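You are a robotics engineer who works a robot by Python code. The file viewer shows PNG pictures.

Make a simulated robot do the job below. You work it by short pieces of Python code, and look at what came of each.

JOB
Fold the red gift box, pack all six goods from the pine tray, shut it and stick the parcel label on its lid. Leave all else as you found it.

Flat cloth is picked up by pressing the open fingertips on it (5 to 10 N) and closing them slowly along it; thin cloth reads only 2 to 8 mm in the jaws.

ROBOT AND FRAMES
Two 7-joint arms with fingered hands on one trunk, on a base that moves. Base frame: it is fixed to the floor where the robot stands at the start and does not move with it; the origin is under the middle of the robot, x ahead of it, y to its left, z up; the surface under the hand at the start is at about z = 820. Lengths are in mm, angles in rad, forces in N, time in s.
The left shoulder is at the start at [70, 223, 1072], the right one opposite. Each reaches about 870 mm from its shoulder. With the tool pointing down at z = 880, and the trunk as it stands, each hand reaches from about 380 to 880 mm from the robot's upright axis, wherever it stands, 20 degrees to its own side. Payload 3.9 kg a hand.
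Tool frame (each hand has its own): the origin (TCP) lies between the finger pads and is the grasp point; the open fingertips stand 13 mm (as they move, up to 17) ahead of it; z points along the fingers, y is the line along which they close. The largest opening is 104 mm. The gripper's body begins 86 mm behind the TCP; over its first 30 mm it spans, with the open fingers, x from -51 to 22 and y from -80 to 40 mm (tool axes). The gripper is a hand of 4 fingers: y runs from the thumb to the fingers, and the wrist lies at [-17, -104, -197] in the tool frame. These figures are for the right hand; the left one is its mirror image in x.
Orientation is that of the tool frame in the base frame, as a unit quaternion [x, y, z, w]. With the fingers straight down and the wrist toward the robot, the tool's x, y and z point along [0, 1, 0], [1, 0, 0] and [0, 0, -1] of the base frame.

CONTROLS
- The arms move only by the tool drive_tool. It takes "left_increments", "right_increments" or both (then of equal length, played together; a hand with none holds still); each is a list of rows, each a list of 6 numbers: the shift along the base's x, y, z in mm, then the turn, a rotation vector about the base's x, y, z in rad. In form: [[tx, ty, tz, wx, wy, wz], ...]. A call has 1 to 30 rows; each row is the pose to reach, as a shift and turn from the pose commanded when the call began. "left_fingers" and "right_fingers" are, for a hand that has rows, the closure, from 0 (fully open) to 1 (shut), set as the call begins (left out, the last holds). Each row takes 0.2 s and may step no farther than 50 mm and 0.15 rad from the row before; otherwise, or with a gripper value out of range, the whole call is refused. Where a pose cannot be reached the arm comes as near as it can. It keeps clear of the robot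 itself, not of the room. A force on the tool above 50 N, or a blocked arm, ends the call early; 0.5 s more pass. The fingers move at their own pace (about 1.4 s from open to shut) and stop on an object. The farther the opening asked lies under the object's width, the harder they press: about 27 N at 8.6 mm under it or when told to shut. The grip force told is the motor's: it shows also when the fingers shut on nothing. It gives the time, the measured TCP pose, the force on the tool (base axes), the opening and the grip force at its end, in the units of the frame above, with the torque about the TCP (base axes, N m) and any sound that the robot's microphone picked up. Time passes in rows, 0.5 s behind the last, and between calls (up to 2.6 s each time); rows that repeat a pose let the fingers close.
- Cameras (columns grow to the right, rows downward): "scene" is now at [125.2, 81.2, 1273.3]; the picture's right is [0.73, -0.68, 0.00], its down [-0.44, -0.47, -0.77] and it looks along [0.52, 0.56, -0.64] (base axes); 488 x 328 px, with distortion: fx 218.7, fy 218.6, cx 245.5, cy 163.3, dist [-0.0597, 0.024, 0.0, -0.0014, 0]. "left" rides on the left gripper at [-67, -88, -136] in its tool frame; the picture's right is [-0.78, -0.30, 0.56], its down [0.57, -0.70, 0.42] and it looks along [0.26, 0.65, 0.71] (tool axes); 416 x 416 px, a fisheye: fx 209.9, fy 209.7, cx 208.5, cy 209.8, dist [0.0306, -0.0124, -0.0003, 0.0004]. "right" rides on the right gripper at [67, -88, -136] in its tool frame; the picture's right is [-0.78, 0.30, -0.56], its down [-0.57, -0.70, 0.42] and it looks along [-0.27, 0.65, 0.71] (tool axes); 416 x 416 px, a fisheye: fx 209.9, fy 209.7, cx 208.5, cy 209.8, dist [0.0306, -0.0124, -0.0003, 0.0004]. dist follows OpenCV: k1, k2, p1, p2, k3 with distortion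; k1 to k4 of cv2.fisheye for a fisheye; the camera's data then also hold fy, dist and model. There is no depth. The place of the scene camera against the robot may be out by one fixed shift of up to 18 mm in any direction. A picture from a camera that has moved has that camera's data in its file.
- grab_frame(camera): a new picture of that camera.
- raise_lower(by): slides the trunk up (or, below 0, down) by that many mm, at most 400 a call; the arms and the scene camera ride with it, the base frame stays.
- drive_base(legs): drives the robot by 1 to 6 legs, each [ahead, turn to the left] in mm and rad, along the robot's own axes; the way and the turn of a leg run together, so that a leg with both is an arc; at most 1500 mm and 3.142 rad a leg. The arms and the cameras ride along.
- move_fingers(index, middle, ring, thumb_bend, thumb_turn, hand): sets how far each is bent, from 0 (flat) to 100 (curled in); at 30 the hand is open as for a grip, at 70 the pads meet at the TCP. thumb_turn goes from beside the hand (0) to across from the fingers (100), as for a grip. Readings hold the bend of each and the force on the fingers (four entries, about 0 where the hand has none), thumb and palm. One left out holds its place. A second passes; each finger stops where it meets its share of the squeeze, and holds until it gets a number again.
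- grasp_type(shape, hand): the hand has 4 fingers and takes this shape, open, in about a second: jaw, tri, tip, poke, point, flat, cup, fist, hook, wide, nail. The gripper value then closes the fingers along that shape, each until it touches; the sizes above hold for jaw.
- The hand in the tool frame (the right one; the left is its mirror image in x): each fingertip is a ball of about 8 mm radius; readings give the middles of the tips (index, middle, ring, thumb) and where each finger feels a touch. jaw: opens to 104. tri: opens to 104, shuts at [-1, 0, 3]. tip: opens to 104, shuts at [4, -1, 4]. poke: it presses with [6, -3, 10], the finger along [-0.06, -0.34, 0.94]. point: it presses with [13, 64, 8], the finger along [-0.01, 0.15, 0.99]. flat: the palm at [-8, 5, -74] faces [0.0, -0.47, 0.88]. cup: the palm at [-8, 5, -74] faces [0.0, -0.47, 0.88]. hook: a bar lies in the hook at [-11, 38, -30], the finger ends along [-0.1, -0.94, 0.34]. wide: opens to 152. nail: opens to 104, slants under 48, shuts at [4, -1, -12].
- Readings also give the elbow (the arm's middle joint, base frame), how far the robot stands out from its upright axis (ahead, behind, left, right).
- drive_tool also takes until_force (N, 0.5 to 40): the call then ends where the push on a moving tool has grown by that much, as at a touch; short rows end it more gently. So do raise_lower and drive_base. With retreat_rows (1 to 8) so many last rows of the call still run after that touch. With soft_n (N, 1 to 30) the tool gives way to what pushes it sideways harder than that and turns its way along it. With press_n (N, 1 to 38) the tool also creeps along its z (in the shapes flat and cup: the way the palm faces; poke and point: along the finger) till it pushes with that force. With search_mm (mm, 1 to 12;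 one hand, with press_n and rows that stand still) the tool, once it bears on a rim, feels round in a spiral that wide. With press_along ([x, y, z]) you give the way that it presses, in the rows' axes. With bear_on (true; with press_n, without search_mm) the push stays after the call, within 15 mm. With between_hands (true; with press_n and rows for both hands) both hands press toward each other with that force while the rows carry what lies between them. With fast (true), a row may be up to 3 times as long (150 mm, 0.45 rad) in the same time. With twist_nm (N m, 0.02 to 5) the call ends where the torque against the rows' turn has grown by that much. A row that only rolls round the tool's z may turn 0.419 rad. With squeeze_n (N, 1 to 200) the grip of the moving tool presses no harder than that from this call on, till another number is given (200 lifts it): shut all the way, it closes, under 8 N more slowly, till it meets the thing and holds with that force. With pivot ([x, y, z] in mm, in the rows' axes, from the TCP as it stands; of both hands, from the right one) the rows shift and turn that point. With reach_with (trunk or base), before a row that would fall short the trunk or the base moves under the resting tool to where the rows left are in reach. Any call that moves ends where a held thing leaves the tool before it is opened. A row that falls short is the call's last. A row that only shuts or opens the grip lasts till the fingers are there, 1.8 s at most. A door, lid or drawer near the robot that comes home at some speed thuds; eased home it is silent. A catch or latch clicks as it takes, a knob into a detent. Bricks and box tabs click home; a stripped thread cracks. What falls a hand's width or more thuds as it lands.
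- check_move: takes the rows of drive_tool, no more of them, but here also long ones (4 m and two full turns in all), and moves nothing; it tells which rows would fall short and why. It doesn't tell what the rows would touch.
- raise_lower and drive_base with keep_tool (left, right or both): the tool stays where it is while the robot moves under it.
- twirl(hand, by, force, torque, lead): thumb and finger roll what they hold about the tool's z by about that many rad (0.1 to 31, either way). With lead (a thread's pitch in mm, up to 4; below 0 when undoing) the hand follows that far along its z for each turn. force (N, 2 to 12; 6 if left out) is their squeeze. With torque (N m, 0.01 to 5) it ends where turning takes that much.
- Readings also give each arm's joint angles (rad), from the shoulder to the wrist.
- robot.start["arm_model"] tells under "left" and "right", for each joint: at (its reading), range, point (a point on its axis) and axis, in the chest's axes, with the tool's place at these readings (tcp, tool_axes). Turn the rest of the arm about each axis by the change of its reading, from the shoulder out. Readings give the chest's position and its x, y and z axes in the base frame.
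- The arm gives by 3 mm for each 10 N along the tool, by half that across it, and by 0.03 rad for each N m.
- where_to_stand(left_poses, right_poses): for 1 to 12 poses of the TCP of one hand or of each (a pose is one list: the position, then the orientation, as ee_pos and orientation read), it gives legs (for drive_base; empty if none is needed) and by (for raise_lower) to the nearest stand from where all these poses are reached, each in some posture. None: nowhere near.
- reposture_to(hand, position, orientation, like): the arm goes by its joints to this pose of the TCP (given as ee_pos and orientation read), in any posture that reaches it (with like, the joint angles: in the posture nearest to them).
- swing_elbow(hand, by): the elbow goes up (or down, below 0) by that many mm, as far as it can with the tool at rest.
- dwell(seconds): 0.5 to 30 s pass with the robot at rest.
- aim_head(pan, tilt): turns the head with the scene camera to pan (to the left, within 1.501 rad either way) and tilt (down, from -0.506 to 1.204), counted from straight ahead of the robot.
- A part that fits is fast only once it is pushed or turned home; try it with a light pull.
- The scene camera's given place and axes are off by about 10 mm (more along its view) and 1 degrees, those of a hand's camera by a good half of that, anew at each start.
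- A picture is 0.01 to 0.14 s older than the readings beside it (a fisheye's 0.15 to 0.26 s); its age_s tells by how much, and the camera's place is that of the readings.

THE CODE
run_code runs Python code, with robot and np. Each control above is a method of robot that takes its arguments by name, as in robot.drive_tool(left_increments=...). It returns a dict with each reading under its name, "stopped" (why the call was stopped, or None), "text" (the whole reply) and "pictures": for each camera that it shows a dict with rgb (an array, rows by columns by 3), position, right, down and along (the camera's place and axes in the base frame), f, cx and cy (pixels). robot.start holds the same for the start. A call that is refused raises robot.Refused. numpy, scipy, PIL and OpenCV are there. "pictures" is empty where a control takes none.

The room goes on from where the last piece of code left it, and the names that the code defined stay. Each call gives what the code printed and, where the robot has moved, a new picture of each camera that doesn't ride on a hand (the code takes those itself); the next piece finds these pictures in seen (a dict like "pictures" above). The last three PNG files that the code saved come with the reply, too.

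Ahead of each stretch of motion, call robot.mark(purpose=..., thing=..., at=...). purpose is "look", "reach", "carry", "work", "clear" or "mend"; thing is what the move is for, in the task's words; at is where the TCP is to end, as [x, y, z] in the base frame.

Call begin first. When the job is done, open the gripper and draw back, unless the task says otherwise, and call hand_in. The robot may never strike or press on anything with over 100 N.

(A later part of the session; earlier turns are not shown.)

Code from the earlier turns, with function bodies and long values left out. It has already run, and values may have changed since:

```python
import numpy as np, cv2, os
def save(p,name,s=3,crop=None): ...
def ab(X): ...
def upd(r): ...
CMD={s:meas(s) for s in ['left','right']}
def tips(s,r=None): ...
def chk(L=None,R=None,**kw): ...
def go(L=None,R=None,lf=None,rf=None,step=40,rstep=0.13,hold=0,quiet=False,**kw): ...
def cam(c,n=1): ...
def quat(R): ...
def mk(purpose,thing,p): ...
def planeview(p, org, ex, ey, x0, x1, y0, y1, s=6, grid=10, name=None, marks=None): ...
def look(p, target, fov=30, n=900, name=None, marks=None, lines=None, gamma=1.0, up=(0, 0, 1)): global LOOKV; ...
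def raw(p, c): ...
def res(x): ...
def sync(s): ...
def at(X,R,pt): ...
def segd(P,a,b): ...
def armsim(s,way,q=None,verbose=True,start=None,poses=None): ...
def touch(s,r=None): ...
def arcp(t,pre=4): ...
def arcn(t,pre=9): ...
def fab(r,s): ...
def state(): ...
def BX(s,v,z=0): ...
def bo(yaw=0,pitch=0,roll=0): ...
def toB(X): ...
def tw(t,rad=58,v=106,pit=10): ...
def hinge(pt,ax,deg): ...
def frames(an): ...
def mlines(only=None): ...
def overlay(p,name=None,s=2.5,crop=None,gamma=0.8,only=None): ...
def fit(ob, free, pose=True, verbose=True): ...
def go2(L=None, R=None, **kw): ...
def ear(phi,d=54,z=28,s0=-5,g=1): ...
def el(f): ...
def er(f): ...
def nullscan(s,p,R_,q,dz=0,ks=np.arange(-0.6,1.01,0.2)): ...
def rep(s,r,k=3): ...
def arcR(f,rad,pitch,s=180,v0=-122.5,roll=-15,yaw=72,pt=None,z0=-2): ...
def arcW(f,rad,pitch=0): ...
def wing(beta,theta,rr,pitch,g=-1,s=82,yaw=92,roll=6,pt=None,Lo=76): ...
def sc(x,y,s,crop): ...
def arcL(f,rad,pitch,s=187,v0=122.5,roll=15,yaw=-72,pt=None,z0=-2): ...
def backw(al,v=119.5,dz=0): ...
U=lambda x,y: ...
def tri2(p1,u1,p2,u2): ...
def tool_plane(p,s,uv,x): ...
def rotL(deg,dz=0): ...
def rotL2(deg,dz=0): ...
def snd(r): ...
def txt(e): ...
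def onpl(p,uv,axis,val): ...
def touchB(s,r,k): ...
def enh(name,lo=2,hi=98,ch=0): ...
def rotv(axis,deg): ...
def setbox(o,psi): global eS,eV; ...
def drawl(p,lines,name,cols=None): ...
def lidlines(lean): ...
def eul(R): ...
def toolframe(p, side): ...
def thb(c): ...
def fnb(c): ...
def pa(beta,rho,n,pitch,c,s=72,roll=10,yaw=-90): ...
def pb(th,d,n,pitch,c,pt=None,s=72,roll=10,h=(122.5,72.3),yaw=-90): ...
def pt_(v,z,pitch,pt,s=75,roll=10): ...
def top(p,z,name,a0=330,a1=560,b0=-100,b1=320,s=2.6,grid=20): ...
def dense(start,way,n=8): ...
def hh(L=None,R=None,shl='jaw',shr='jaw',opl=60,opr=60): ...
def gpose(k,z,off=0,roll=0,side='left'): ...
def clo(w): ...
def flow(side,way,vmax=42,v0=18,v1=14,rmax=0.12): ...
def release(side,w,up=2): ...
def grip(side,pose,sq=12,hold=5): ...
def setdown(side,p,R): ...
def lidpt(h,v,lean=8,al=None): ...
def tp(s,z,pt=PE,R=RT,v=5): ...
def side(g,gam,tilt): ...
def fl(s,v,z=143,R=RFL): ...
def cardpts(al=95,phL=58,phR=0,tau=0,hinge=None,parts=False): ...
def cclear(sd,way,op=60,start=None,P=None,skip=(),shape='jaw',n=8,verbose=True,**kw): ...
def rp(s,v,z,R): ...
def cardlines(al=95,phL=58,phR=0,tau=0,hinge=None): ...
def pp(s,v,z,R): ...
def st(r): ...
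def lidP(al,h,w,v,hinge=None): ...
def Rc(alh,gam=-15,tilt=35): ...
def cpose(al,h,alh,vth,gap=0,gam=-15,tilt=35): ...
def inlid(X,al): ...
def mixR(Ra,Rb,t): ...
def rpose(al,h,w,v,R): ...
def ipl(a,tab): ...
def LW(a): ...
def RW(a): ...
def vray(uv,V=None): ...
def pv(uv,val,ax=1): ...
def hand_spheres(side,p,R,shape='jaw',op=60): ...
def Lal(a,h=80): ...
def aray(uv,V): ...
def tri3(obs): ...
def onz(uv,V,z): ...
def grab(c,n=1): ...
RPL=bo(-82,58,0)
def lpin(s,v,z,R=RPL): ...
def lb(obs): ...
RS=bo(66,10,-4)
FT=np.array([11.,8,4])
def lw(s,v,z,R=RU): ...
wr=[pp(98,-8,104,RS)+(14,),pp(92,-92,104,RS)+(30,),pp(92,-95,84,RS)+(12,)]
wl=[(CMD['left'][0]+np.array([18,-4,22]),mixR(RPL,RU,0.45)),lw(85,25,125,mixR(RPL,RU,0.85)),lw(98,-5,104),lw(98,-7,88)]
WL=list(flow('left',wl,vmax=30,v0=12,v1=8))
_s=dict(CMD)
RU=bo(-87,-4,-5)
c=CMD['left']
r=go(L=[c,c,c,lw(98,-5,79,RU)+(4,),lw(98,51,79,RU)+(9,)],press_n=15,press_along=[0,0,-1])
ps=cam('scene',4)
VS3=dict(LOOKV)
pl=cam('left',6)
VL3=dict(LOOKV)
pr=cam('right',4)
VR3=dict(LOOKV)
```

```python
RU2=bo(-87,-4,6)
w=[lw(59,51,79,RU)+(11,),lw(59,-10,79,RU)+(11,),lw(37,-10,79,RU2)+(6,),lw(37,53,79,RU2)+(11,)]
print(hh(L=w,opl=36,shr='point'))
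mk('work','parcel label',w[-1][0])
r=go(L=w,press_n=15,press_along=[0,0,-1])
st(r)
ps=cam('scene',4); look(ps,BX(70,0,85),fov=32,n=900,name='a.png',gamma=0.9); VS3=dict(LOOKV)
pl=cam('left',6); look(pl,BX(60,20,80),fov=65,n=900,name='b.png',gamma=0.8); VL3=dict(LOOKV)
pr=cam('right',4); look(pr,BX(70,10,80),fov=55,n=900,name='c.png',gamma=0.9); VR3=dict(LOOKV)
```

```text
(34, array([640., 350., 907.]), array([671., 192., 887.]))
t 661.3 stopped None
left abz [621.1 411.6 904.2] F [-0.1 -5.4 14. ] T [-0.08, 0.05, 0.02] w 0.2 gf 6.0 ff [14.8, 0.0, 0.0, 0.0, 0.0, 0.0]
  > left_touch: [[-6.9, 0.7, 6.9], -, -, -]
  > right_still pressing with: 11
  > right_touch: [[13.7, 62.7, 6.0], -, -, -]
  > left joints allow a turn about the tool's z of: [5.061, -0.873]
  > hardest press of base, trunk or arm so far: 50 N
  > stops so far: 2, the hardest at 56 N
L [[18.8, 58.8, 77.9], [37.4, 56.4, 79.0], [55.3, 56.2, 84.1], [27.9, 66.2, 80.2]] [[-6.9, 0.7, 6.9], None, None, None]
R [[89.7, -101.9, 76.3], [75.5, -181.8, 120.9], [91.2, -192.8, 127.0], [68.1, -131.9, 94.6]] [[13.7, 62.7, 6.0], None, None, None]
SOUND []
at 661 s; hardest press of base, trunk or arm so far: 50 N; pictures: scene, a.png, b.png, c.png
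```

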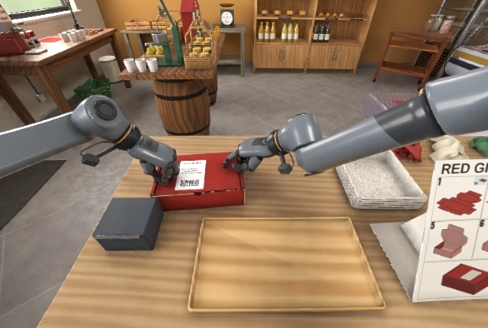

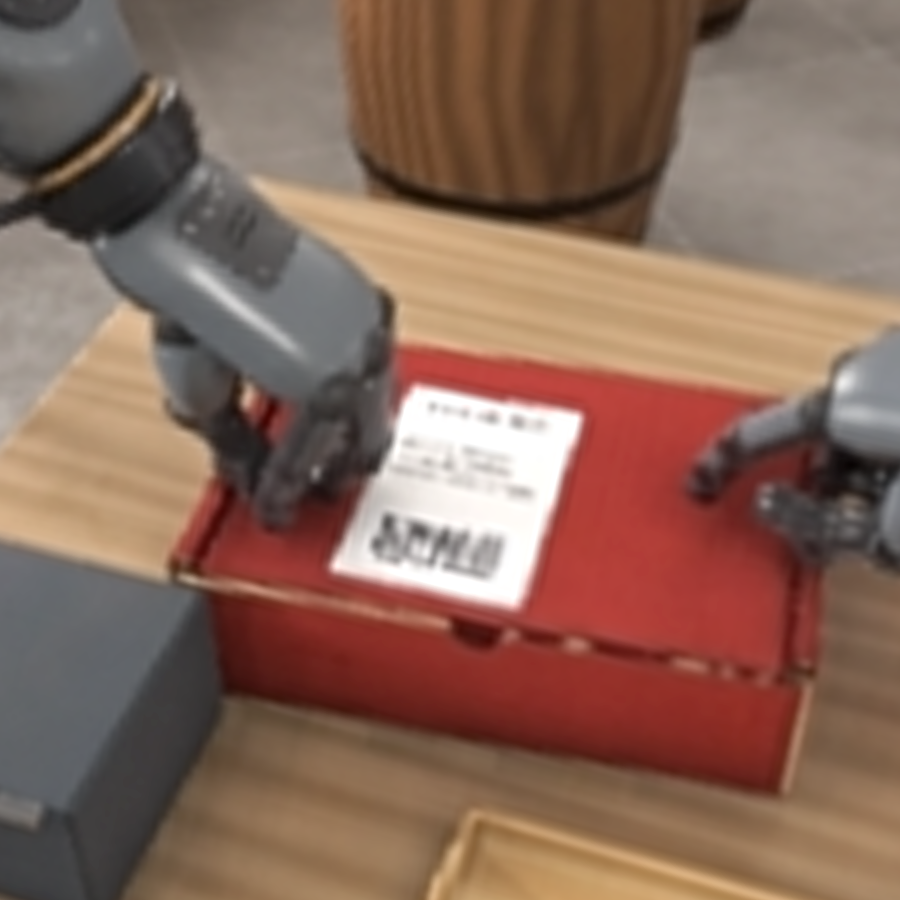

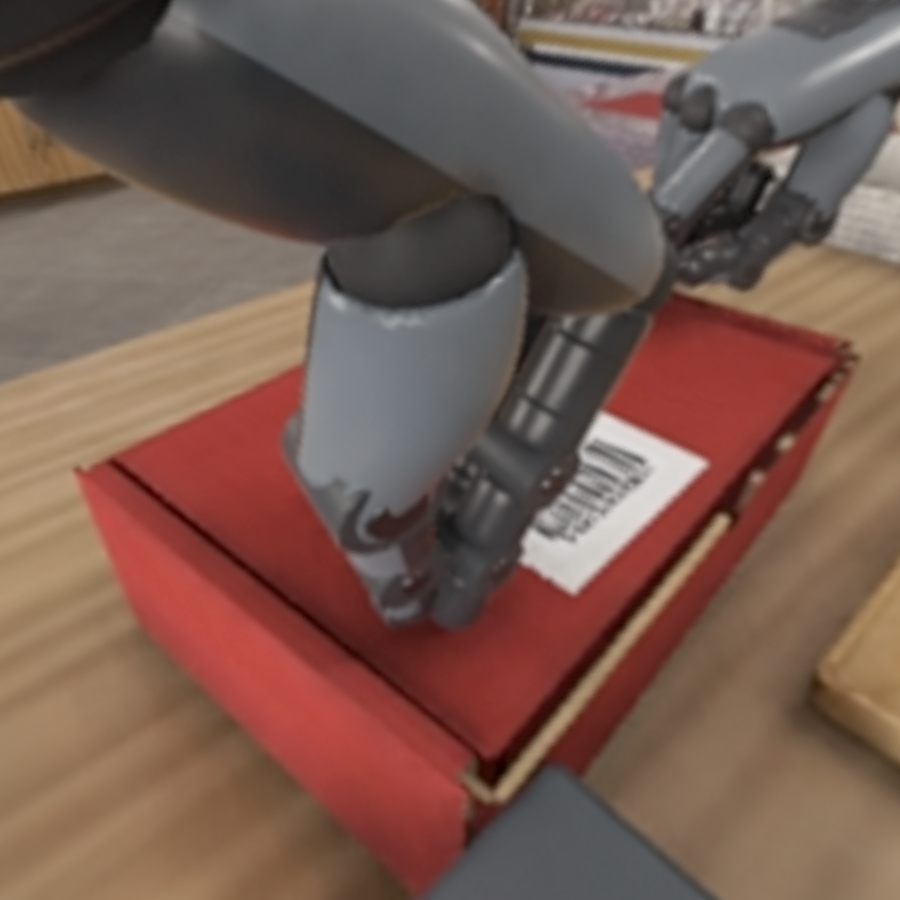

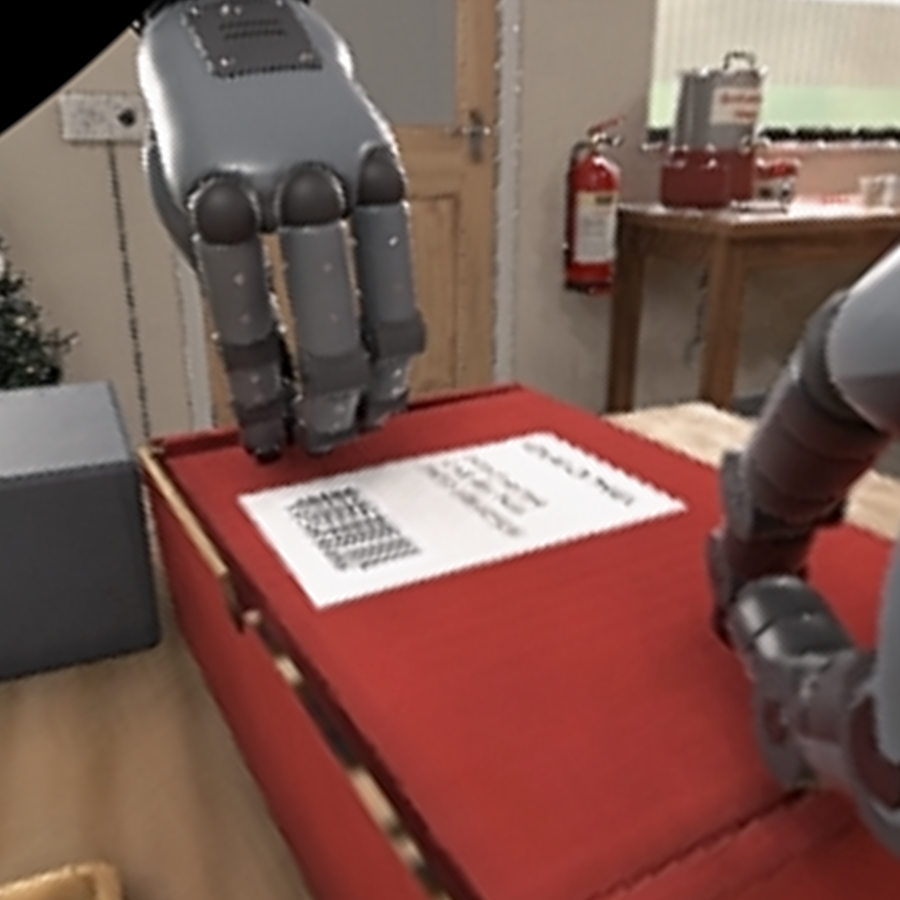

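```python
LC={'NR':lb([((520,607),VS3),((316,607),VR3),((710,464),VL3)]),'NL':lb([((328,573),VS3),((238,498),VR3),((576,594),VL3)]),'FL':lb([((414,383),VS3),((545,433),VR3)]),'FR':lb([((584,410),VS3),((688,508),VR3)])}
print(LC)
top(ps,822.5+72,'t.png',a0=540,a1=800,b0=170,b1=490,s=3,grid=20)
```

```text
{'NR': (array([  9.2, -49. ,  67.8]), [1.3, 0.1, 1.3]), 'NL': (array([ 4.3, 27.9, 67.3]), [0.4, 0.7, 0.9]), 'FL': (array([119.5,  34.1,  72.7]), [1.2, 1.2]), 'FR': (array([125.7, -41.6,  72. ]), [1.8, 1.8])}
at 661 s; hardest press of base, trunk or arm so far: 50 N; pictures: t.png
```

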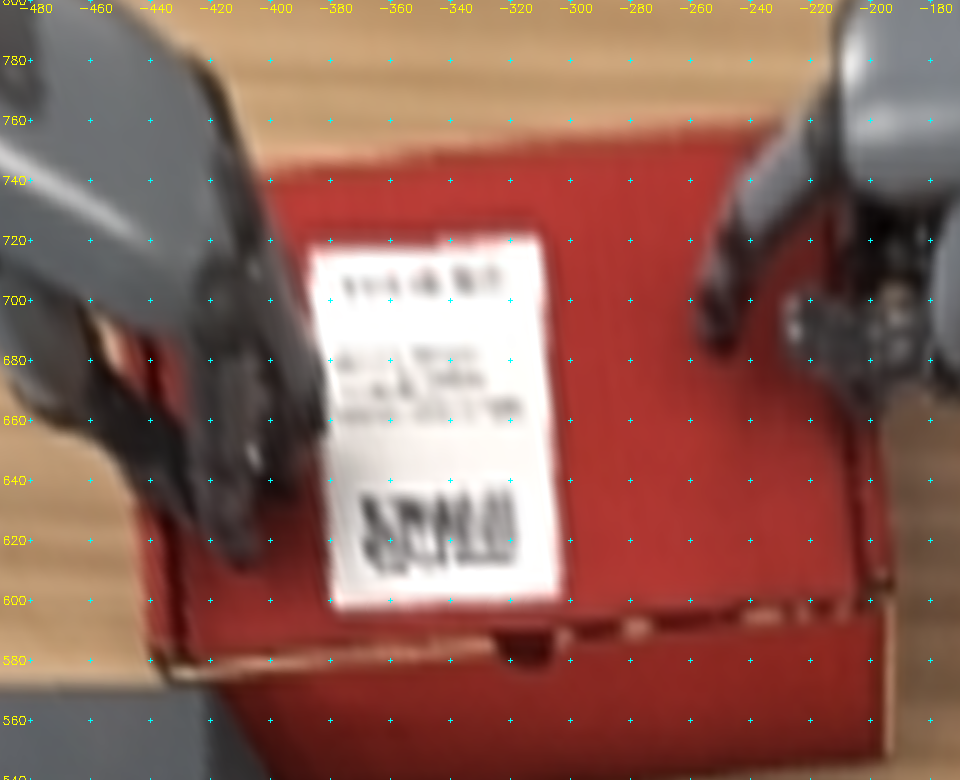

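```python
RUa=bo(-85,-4,-5); RUb=bo(-85,-4,3)
sync('left')
print(hh(L=[lw(36,40,105,RU2),lw(60,-43,105,RUa),lw(60,-43,79,RUa),lw(37,-44,79,RUb)],opl=36,shr='point'))
mk('reach','parcel label',lw(60,-43,90,RUa)[0])
r=go(L=[lw(37,52,104,RU2)+(14,),lw(58,-30,104,RUa)+(30,),lw(60,-41,97,RUa)+(10,)],quiet=True)
print(r['stopped'],np.round(toB(tips('left')),1),r['left_ft_force'],r.get('left_touch'))
sync('left')
```

```text
(3, array([644., 316., 907.]), array([671., 192., 887.]))
None [[ 39.  -30.6  89.4]
 [ 57.6 -32.1  86.9]
 [ 76.1 -31.5  88.4]
 [ 48.1 -21.3  89.3]] [0.6, -0.3, 0.3] None
at 663 s; hardest press of base, trunk or arm so far: 50 N; pictures: scene
```

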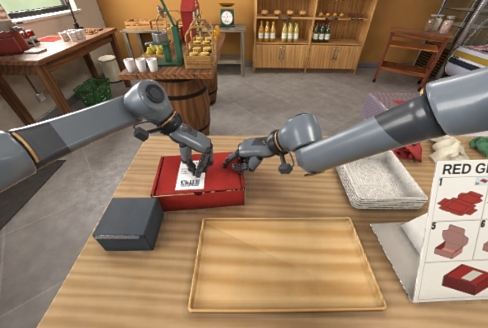

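```python
def stroke_left(s,R,v0=-50,v1=-12,z=77):
    mk('work','parcel label',lw(s,v1,z,R)[0])
    r=go(L=[lw(s,v0,z+5,R)+(10,),lw(s,v0,z,R)+(4,)],quiet=True)
    c=CMD['left']
    r=go(L=[c,c,lw(s,v1,z,R)+(10,)],press_n=14,press_along=[0,0,-1])
    st(r); return r
r=stroke_left(58,RUa)
sync('left')
mk('reach','parcel label',lw(35,-50,90,RUb)[0])
r=go(L=[lw(56,-14,102,RUa)+(14,),lw(37,-46,98,RUb)+(20,)],quiet=True); print(r['stopped'],r.get('left_touch')); sync('left')
r=stroke_left(35,RUb,z=76.5)
ps=cam('scene',4); look(ps,BX(70,-20,85),fov=32,n=900,name='a.png',gamma=0.9); VS3=dict(LOOKV)
pl=cam('left',6); look(pl,BX(60,-10,80),fov=65,n=900,name='b.png',gamma=0.8); VL3=dict(LOOKV)
pr=cam('right',4); look(pr,BX(70,-10,80),fov=55,n=900,name='c.png',gamma=0.9); VR3=dict(LOOKV)
```

```text
t 666.6 stopped None
left abz [643.3 338.8 907.9] F [ -2.8 -11.2  14. ] T [-0.19, -0.56, -0.43] w 0.2 gf 5.7 ff [0.1, 0.0, 20.5, 0.0, 0.0, 0.0]
  > left_touch: [-, -, [32.5, 20.5, 11.1], -]
  > right_still pressing with: 11
  > right_touch: [[13.8, 68.9, 2.6], -, -, -]
  > left joints allow a turn about the tool's z of: [1.222, -0.698]
  > hardest press of base, trunk or arm so far: 50 N
  > stops so far: 2, the hardest at 56 N
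L [[40.8, -14.2, 82.8], [59.4, -16.2, 80.7], [80.5, -32.3, 79.8], [50.1, -5.1, 82.7]] [None, None, [32.5, 20.5, 11.1], None]
R [[90.0, -92.2, 76.3], [74.1, -177.4, 117.5], [89.9, -188.3, 123.6], [66.5, -127.4, 91.3]] [[13.8, 68.9, 2.6], None, None, None]
SOUND []
None None
t 671.1 stopped None
left abz [618.3 344.3 905.9] F [-1.7 -4.6 14.4] T [0.05, 0.02, -0.02] w 0.2 gf 5.9 ff [0.0, 6.4, 0.0, 0.0, 17.4, 0.1]
  > left_touch: [-, [6.7, 0.5, 9.6], -, [0.1, -5.9, 8.3]]
  > right_still pressing with: 11
  > right_touch: [[14.2, 63.7, 5.1], -, -, -]
  > left joints allow a turn about the tool's z of: [5.411, -0.698]
  > hardest press of base, trunk or arm so far: 50 N
  > stops so far: 2, the hardest at 56 N
L [[16.2, -9.6, 79.7], [34.8, -11.5, 80.0], [54.9, -28.3, 83.5], [25.5, -2.0, 81.2]] [None, [6.7, 0.5, 9.6], None, [0.1, -5.9, 8.3]]
R [[89.6, -97.8, 78.2], [75.1, -178.4, 121.5], [90.9, -189.3, 127.6], [67.4, -128.4, 95.5]] [[14.2, 63.7, 5.1], None, None, None]
SOUND []
at 671 s; hardest press of base, trunk or arm so far: 50 N; pictures: scene, a.png, b.png, c.png
```

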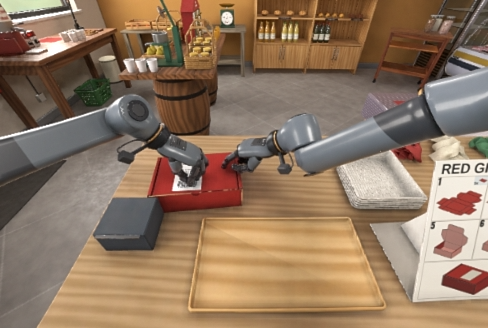

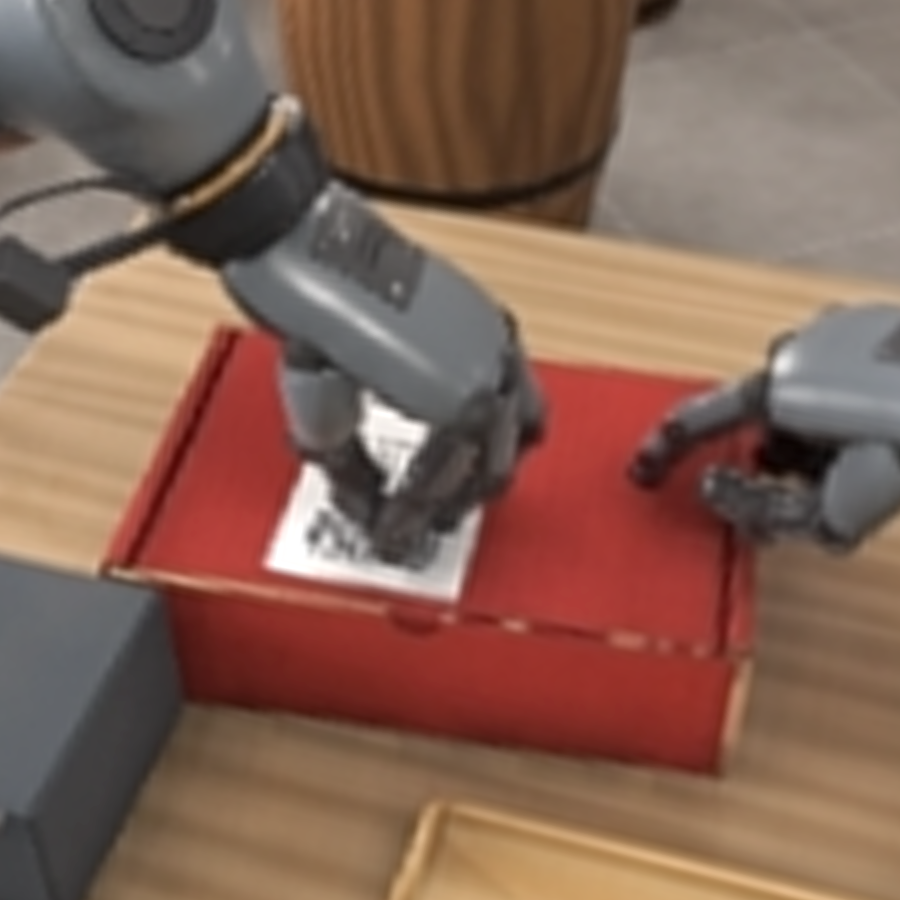

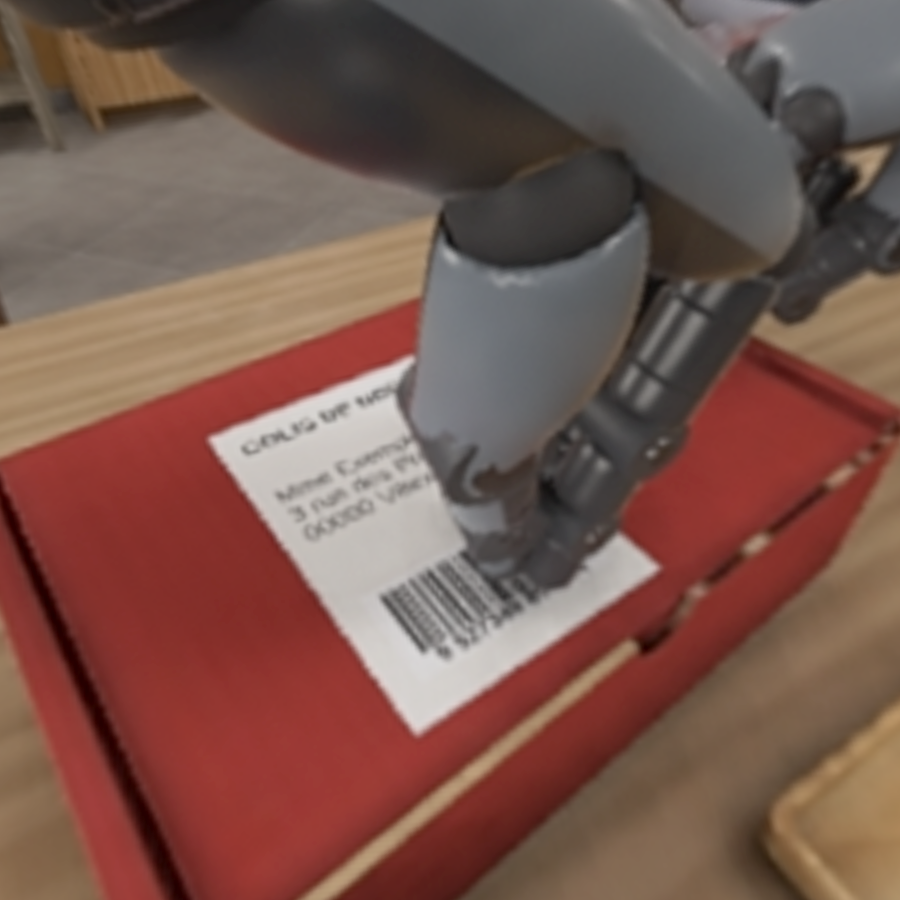

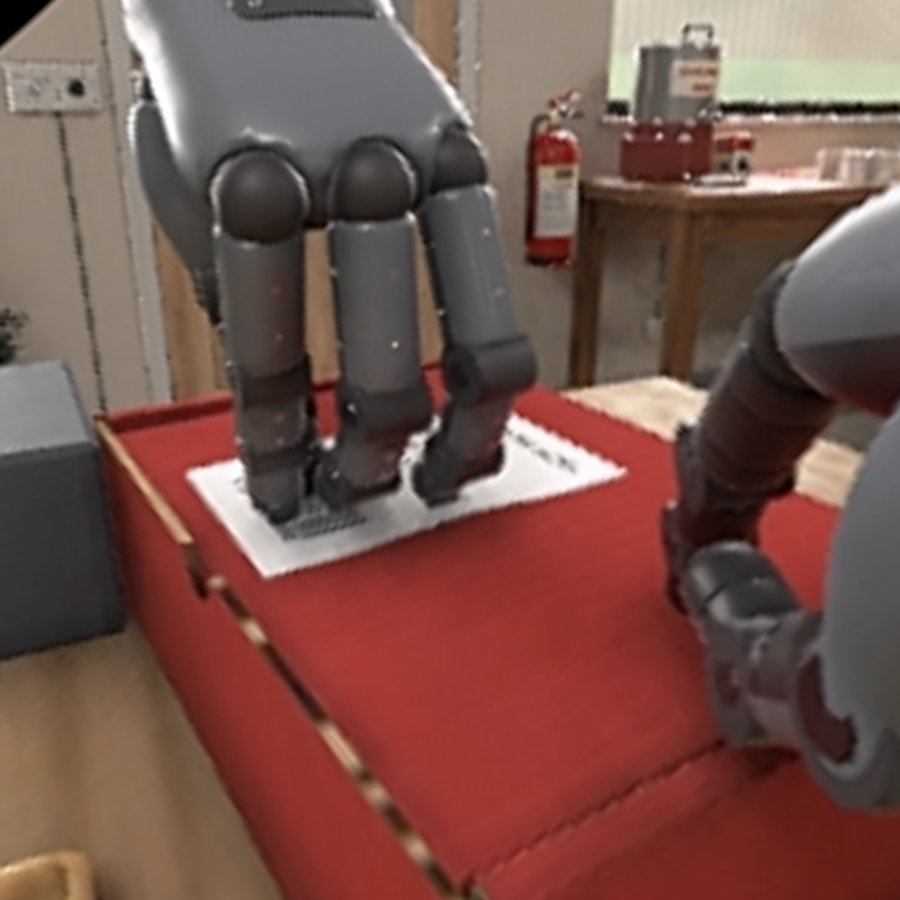

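```python
sync('left'); sync('right')
cl,cr=CMD['left'],CMD['right']
wl=[(cl[0]+np.array([0,0,18]),cl[1],9),(cl[0]+np.array([0,8,55]),cl[1],19)]
wr=[(cr[0]+np.array([0,0,18]),cr[1],9),(cr[0]+np.array([0,-8,55]),cr[1],19)]
mk('clear','gift box',wl[-1][0])
r=go(L=wl,R=wr); st(r)
sync('left'); sync('right')
ps=cam('scene',6); look(ps,BX(40,10,70),fov=42,n=1000,name='a.png',gamma=0.85); VS3=dict(LOOKV)
pl=cam('left',6); look(pl,BX(40,10,70),fov=75,n=1000,name='b.png',gamma=0.8); VL3=dict(LOOKV)
pr=cam('right',4); look(pr,BX(50,-20,70),fov=70,n=1000,name='c.png',gamma=0.8); VR3=dict(LOOKV)
```

```text
t 672.9 stopped None
left abz [621.  357.4 951.8] F [-0.4 -0.7  0.9] T [-0.01, -0.01, -0.01] w 0.2 gf 6.5 ff [0.0, 0.0, 0.0, 0.0, 0.1, 0.1]
right abz [672.6 181.9 933.4] F [ 0.4  0.1 -0.2] T [-0.01, -0.02, -0.03] w 95.9 gf 0.0 ff [0.0, 0.1, 0.1, 0.0, 0.1, 0.1]
  > left joints allow a turn about the tool's z of: [5.236, -0.698]
  > right joints allow a turn about the tool's z of: [2.967, -1.745]
  > hardest press of base, trunk or arm so far: 50 N
  > stops so far: 2, the hardest at 56 N
L [[19.6, 4.9, 126.4], [36.8, 1.8, 125.8], [57.6, -15.1, 128.9], [27.7, 13.5, 127.2]] None
R [[92.0, -108.6, 120.4], [77.8, -187.8, 166.1], [93.7, -198.6, 172.3], [69.9, -138.6, 138.7]] None
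SOUND []
at 675 s; hardest press of base, trunk or arm so far: 50 N; pictures: scene, a.png, b.png, c.png
```

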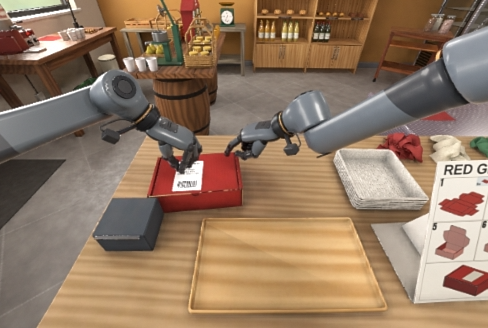

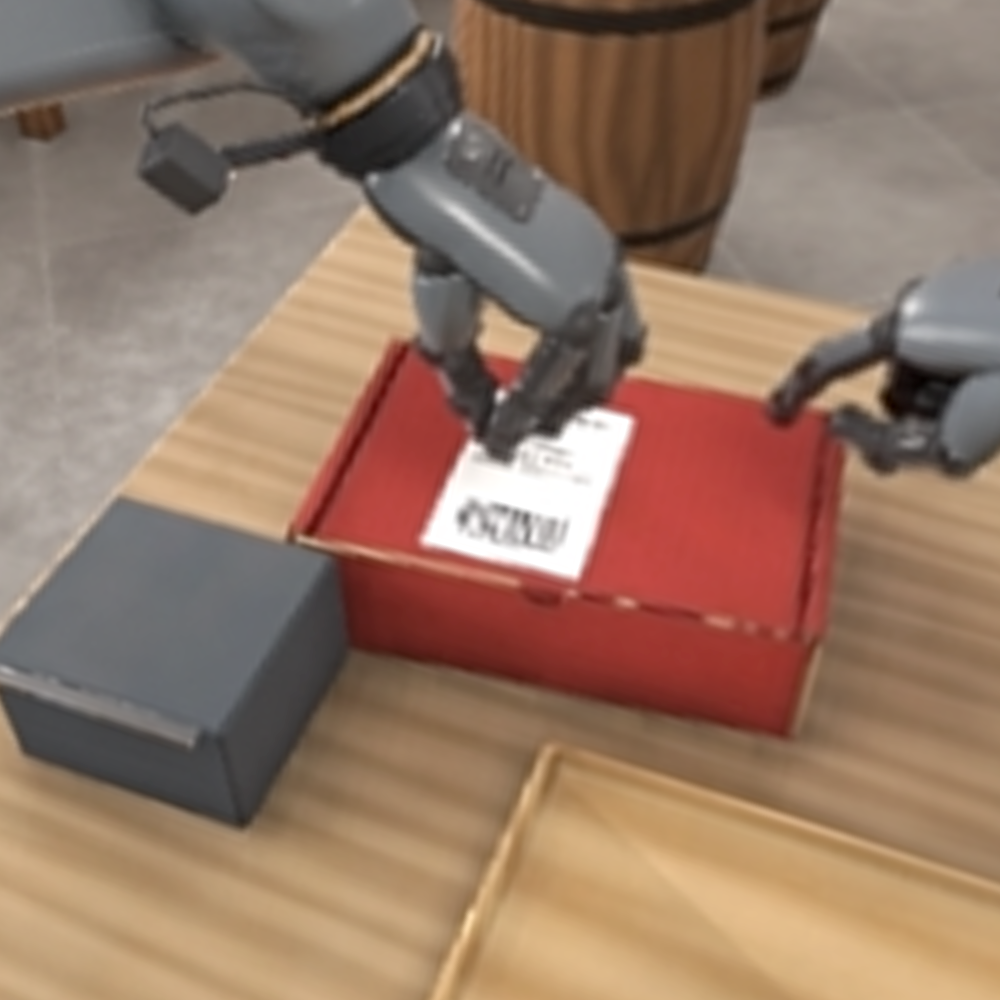

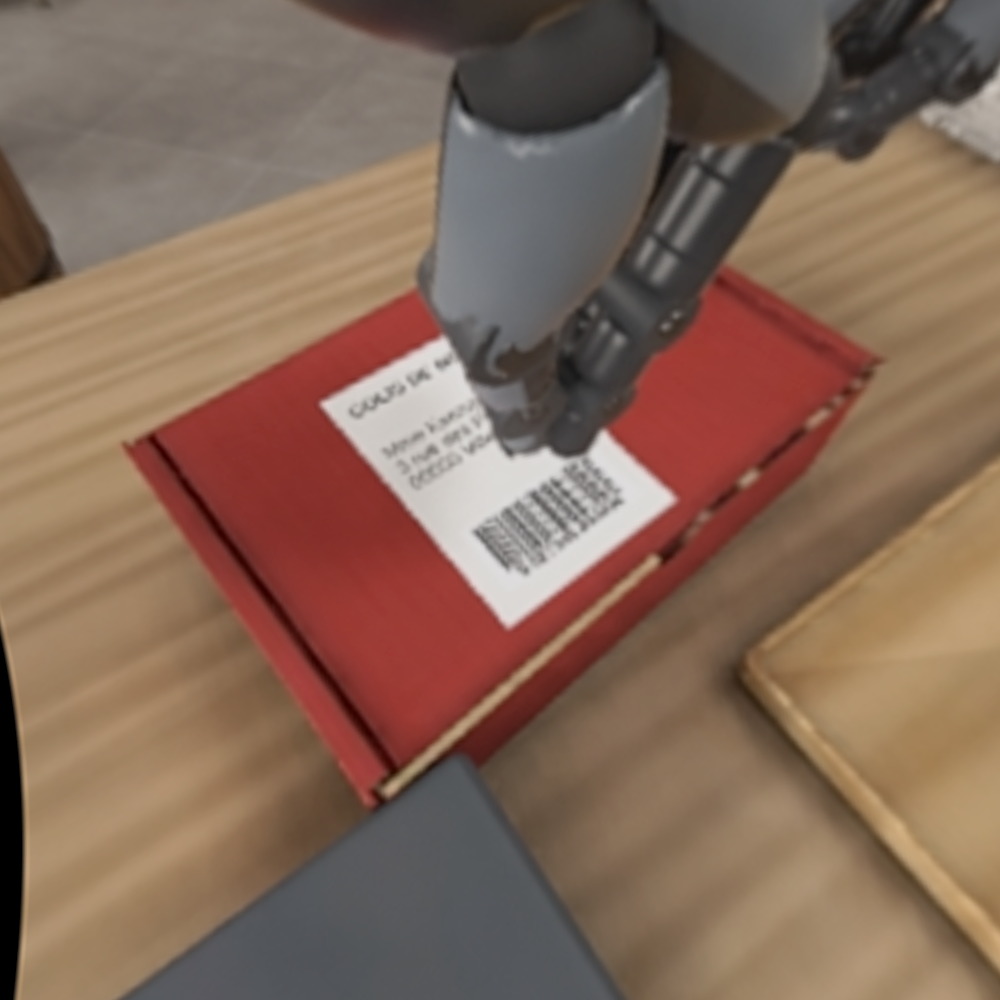

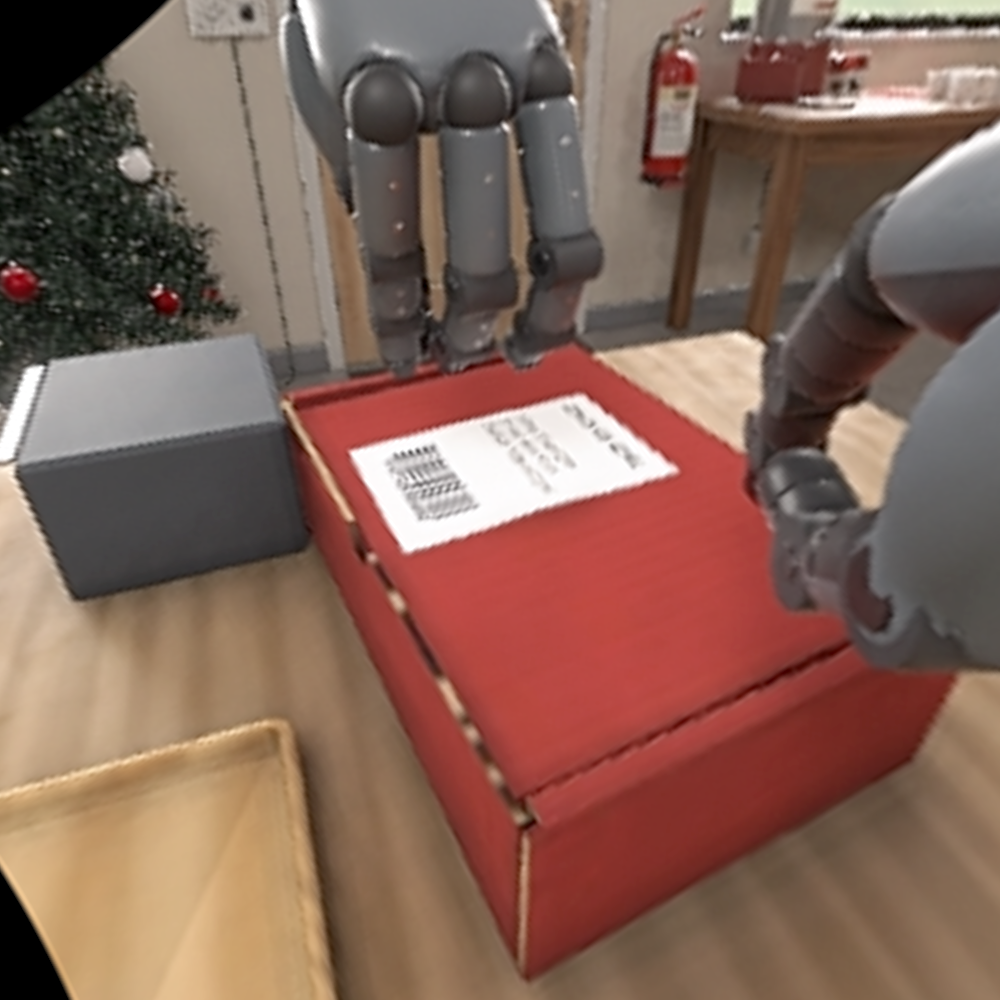

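```python
wl=[(np.array([560.,500,1030]),bo(-70,12,0))]
wr=[(np.array([600.,120,1030]),bo(68,10,-4))]
print(chk(L=wl,R=wr)['text'][:25]); armsim('right',wr)
mk('clear','gift box',wl[-1][0])
r=go(L=flow('left',wl,vmax=36,v0=16,v1=14),R=flow('right',wr,vmax=32,v0=16,v1=14),lf=0.0,rstep=0.14)
r=upd(robot.grasp_type(shape='jaw',hand='right')); print(r['right_gripper_width'],r.get('left_gripper_width'),snd(r))
ps=cam('scene',6); save(ps,'s.png',2); look(ps,BX(50,0,60),fov=40,n=1000,name='a.png',gamma=0.85)
pl=cam('left',6); look(pl,BX(60,-10,60),fov=55,n=1000,name='b.png',gamma=0.8)
```

```text
every row is in reach
left fingertips at the last pose, as now bent (base frame): [[326.0, 666.0, 1027.0], [342.0, 675.0, 1026.0], [368.0, 675.0, 1034.0], [328.0, 678.0, 1025.0]]
right fingertips at the last pose, as now bent (base frame): [[497.0, 400.0, 1041.0], [516.0, 321.0, 1085.0], [535.0, 317.0, 1091.0], [489.0, 363.0, 1060.0]]
every row is in reach
lef
[648. 161. 966.] e0 el[ 347. -118. 1337.] wr[ 597.   37. 1143.] card180 [ 2.25  0.87 -2.55  1.85  0.82  0.32  1.12]
[624. 141. 998.] e0 el[ 319. -157. 1342.] wr[ 574.   14. 1175.] card175 [ 2.3   1.04 -2.55  1.91  0.46  0.35  1.39]
[ 600.  120. 1030.] e0 el[ 288. -191. 1342.] wr[ 551.   -8. 1206.] card179 [ 2.37  1.19 -2.55  1.94  0.14  0.42  1.64]
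t 678.4 stopped None
left abz [ 558.   499.1 1029.9] F [-0.1  0.2 -0.1] T [-0.01, 0.04, 0.0] w 102.4 gf 0.0 ff [0.1, 0.0, 0.0, 0.0, 0.0, 0.0]
right abz [ 596.5  122.9 1030. ] F [-0.6 -1.2  0.4] T [0.03, -0.01, 0.01] w 95.9 gf 0.0 ff [0.0, 0.0, 0.0, 0.0, 0.0, 0.0]
  > left joints allow a turn about the tool's z of: [5.061, -1.222]
  > right joints allow a turn about the tool's z of: [0.175, -5.585]
  > hardest press of base, trunk or arm so far: 50 N
  > stops so far: 2, the hardest at 56 N
SOUND []
93.2 102.4 None
at 679 s; hardest press of base, trunk or arm so far: 50 N; pictures: scene, s.png, a.png, b.png
```

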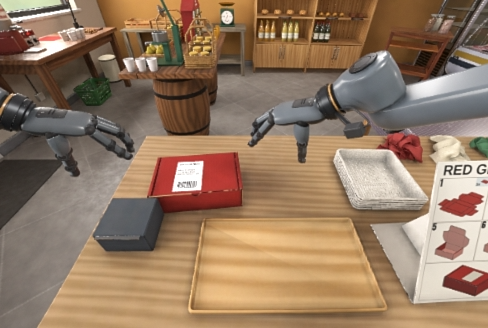

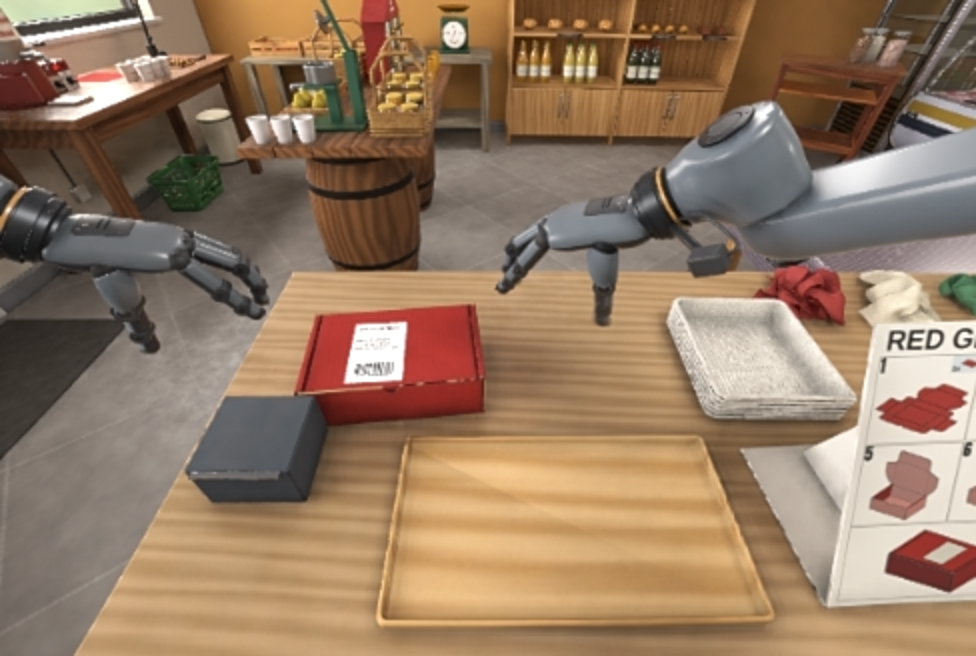

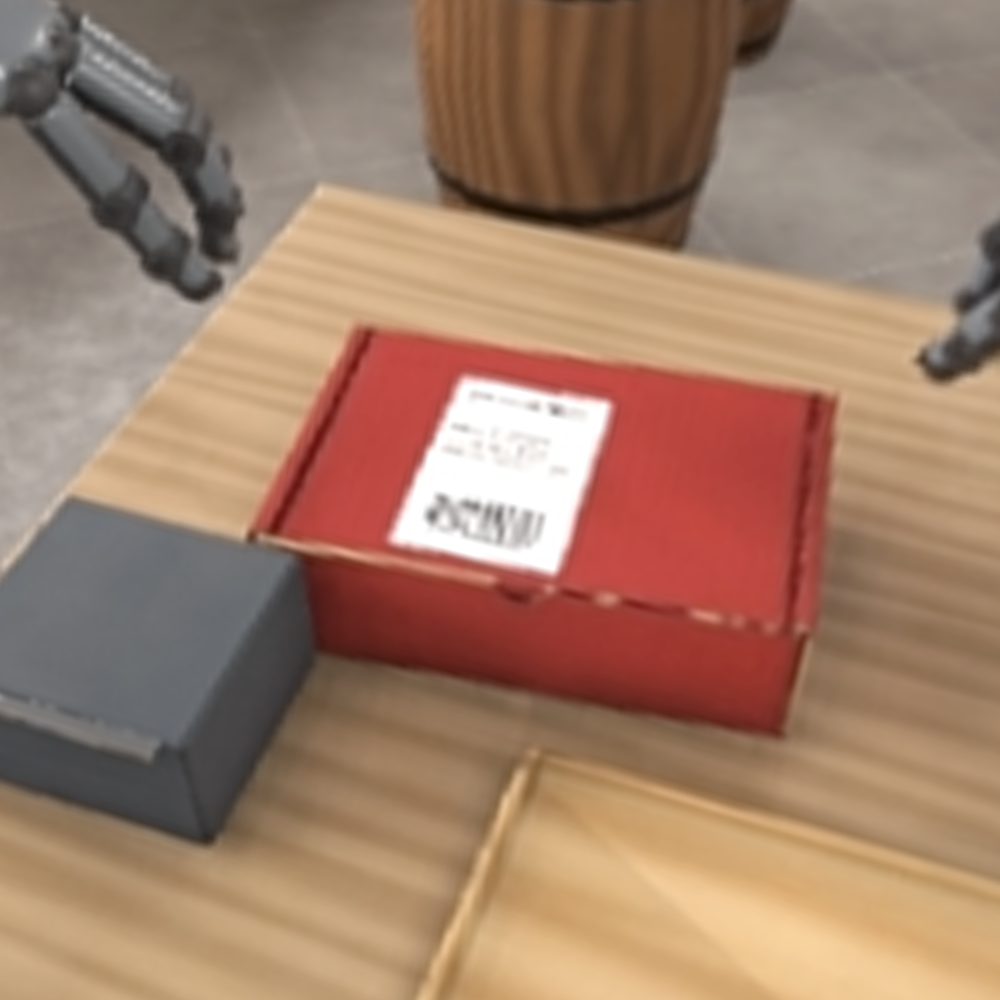

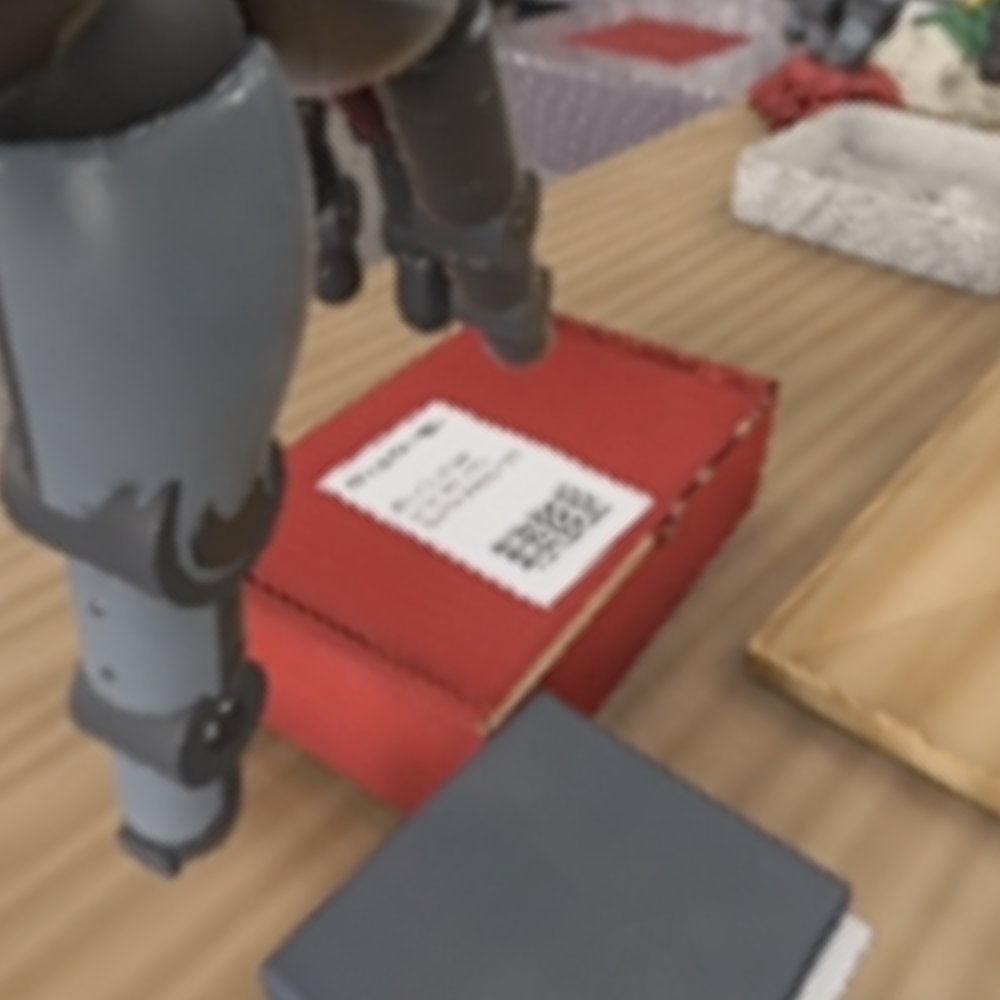

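Request:
hand_in()

```text
Handed in.
```

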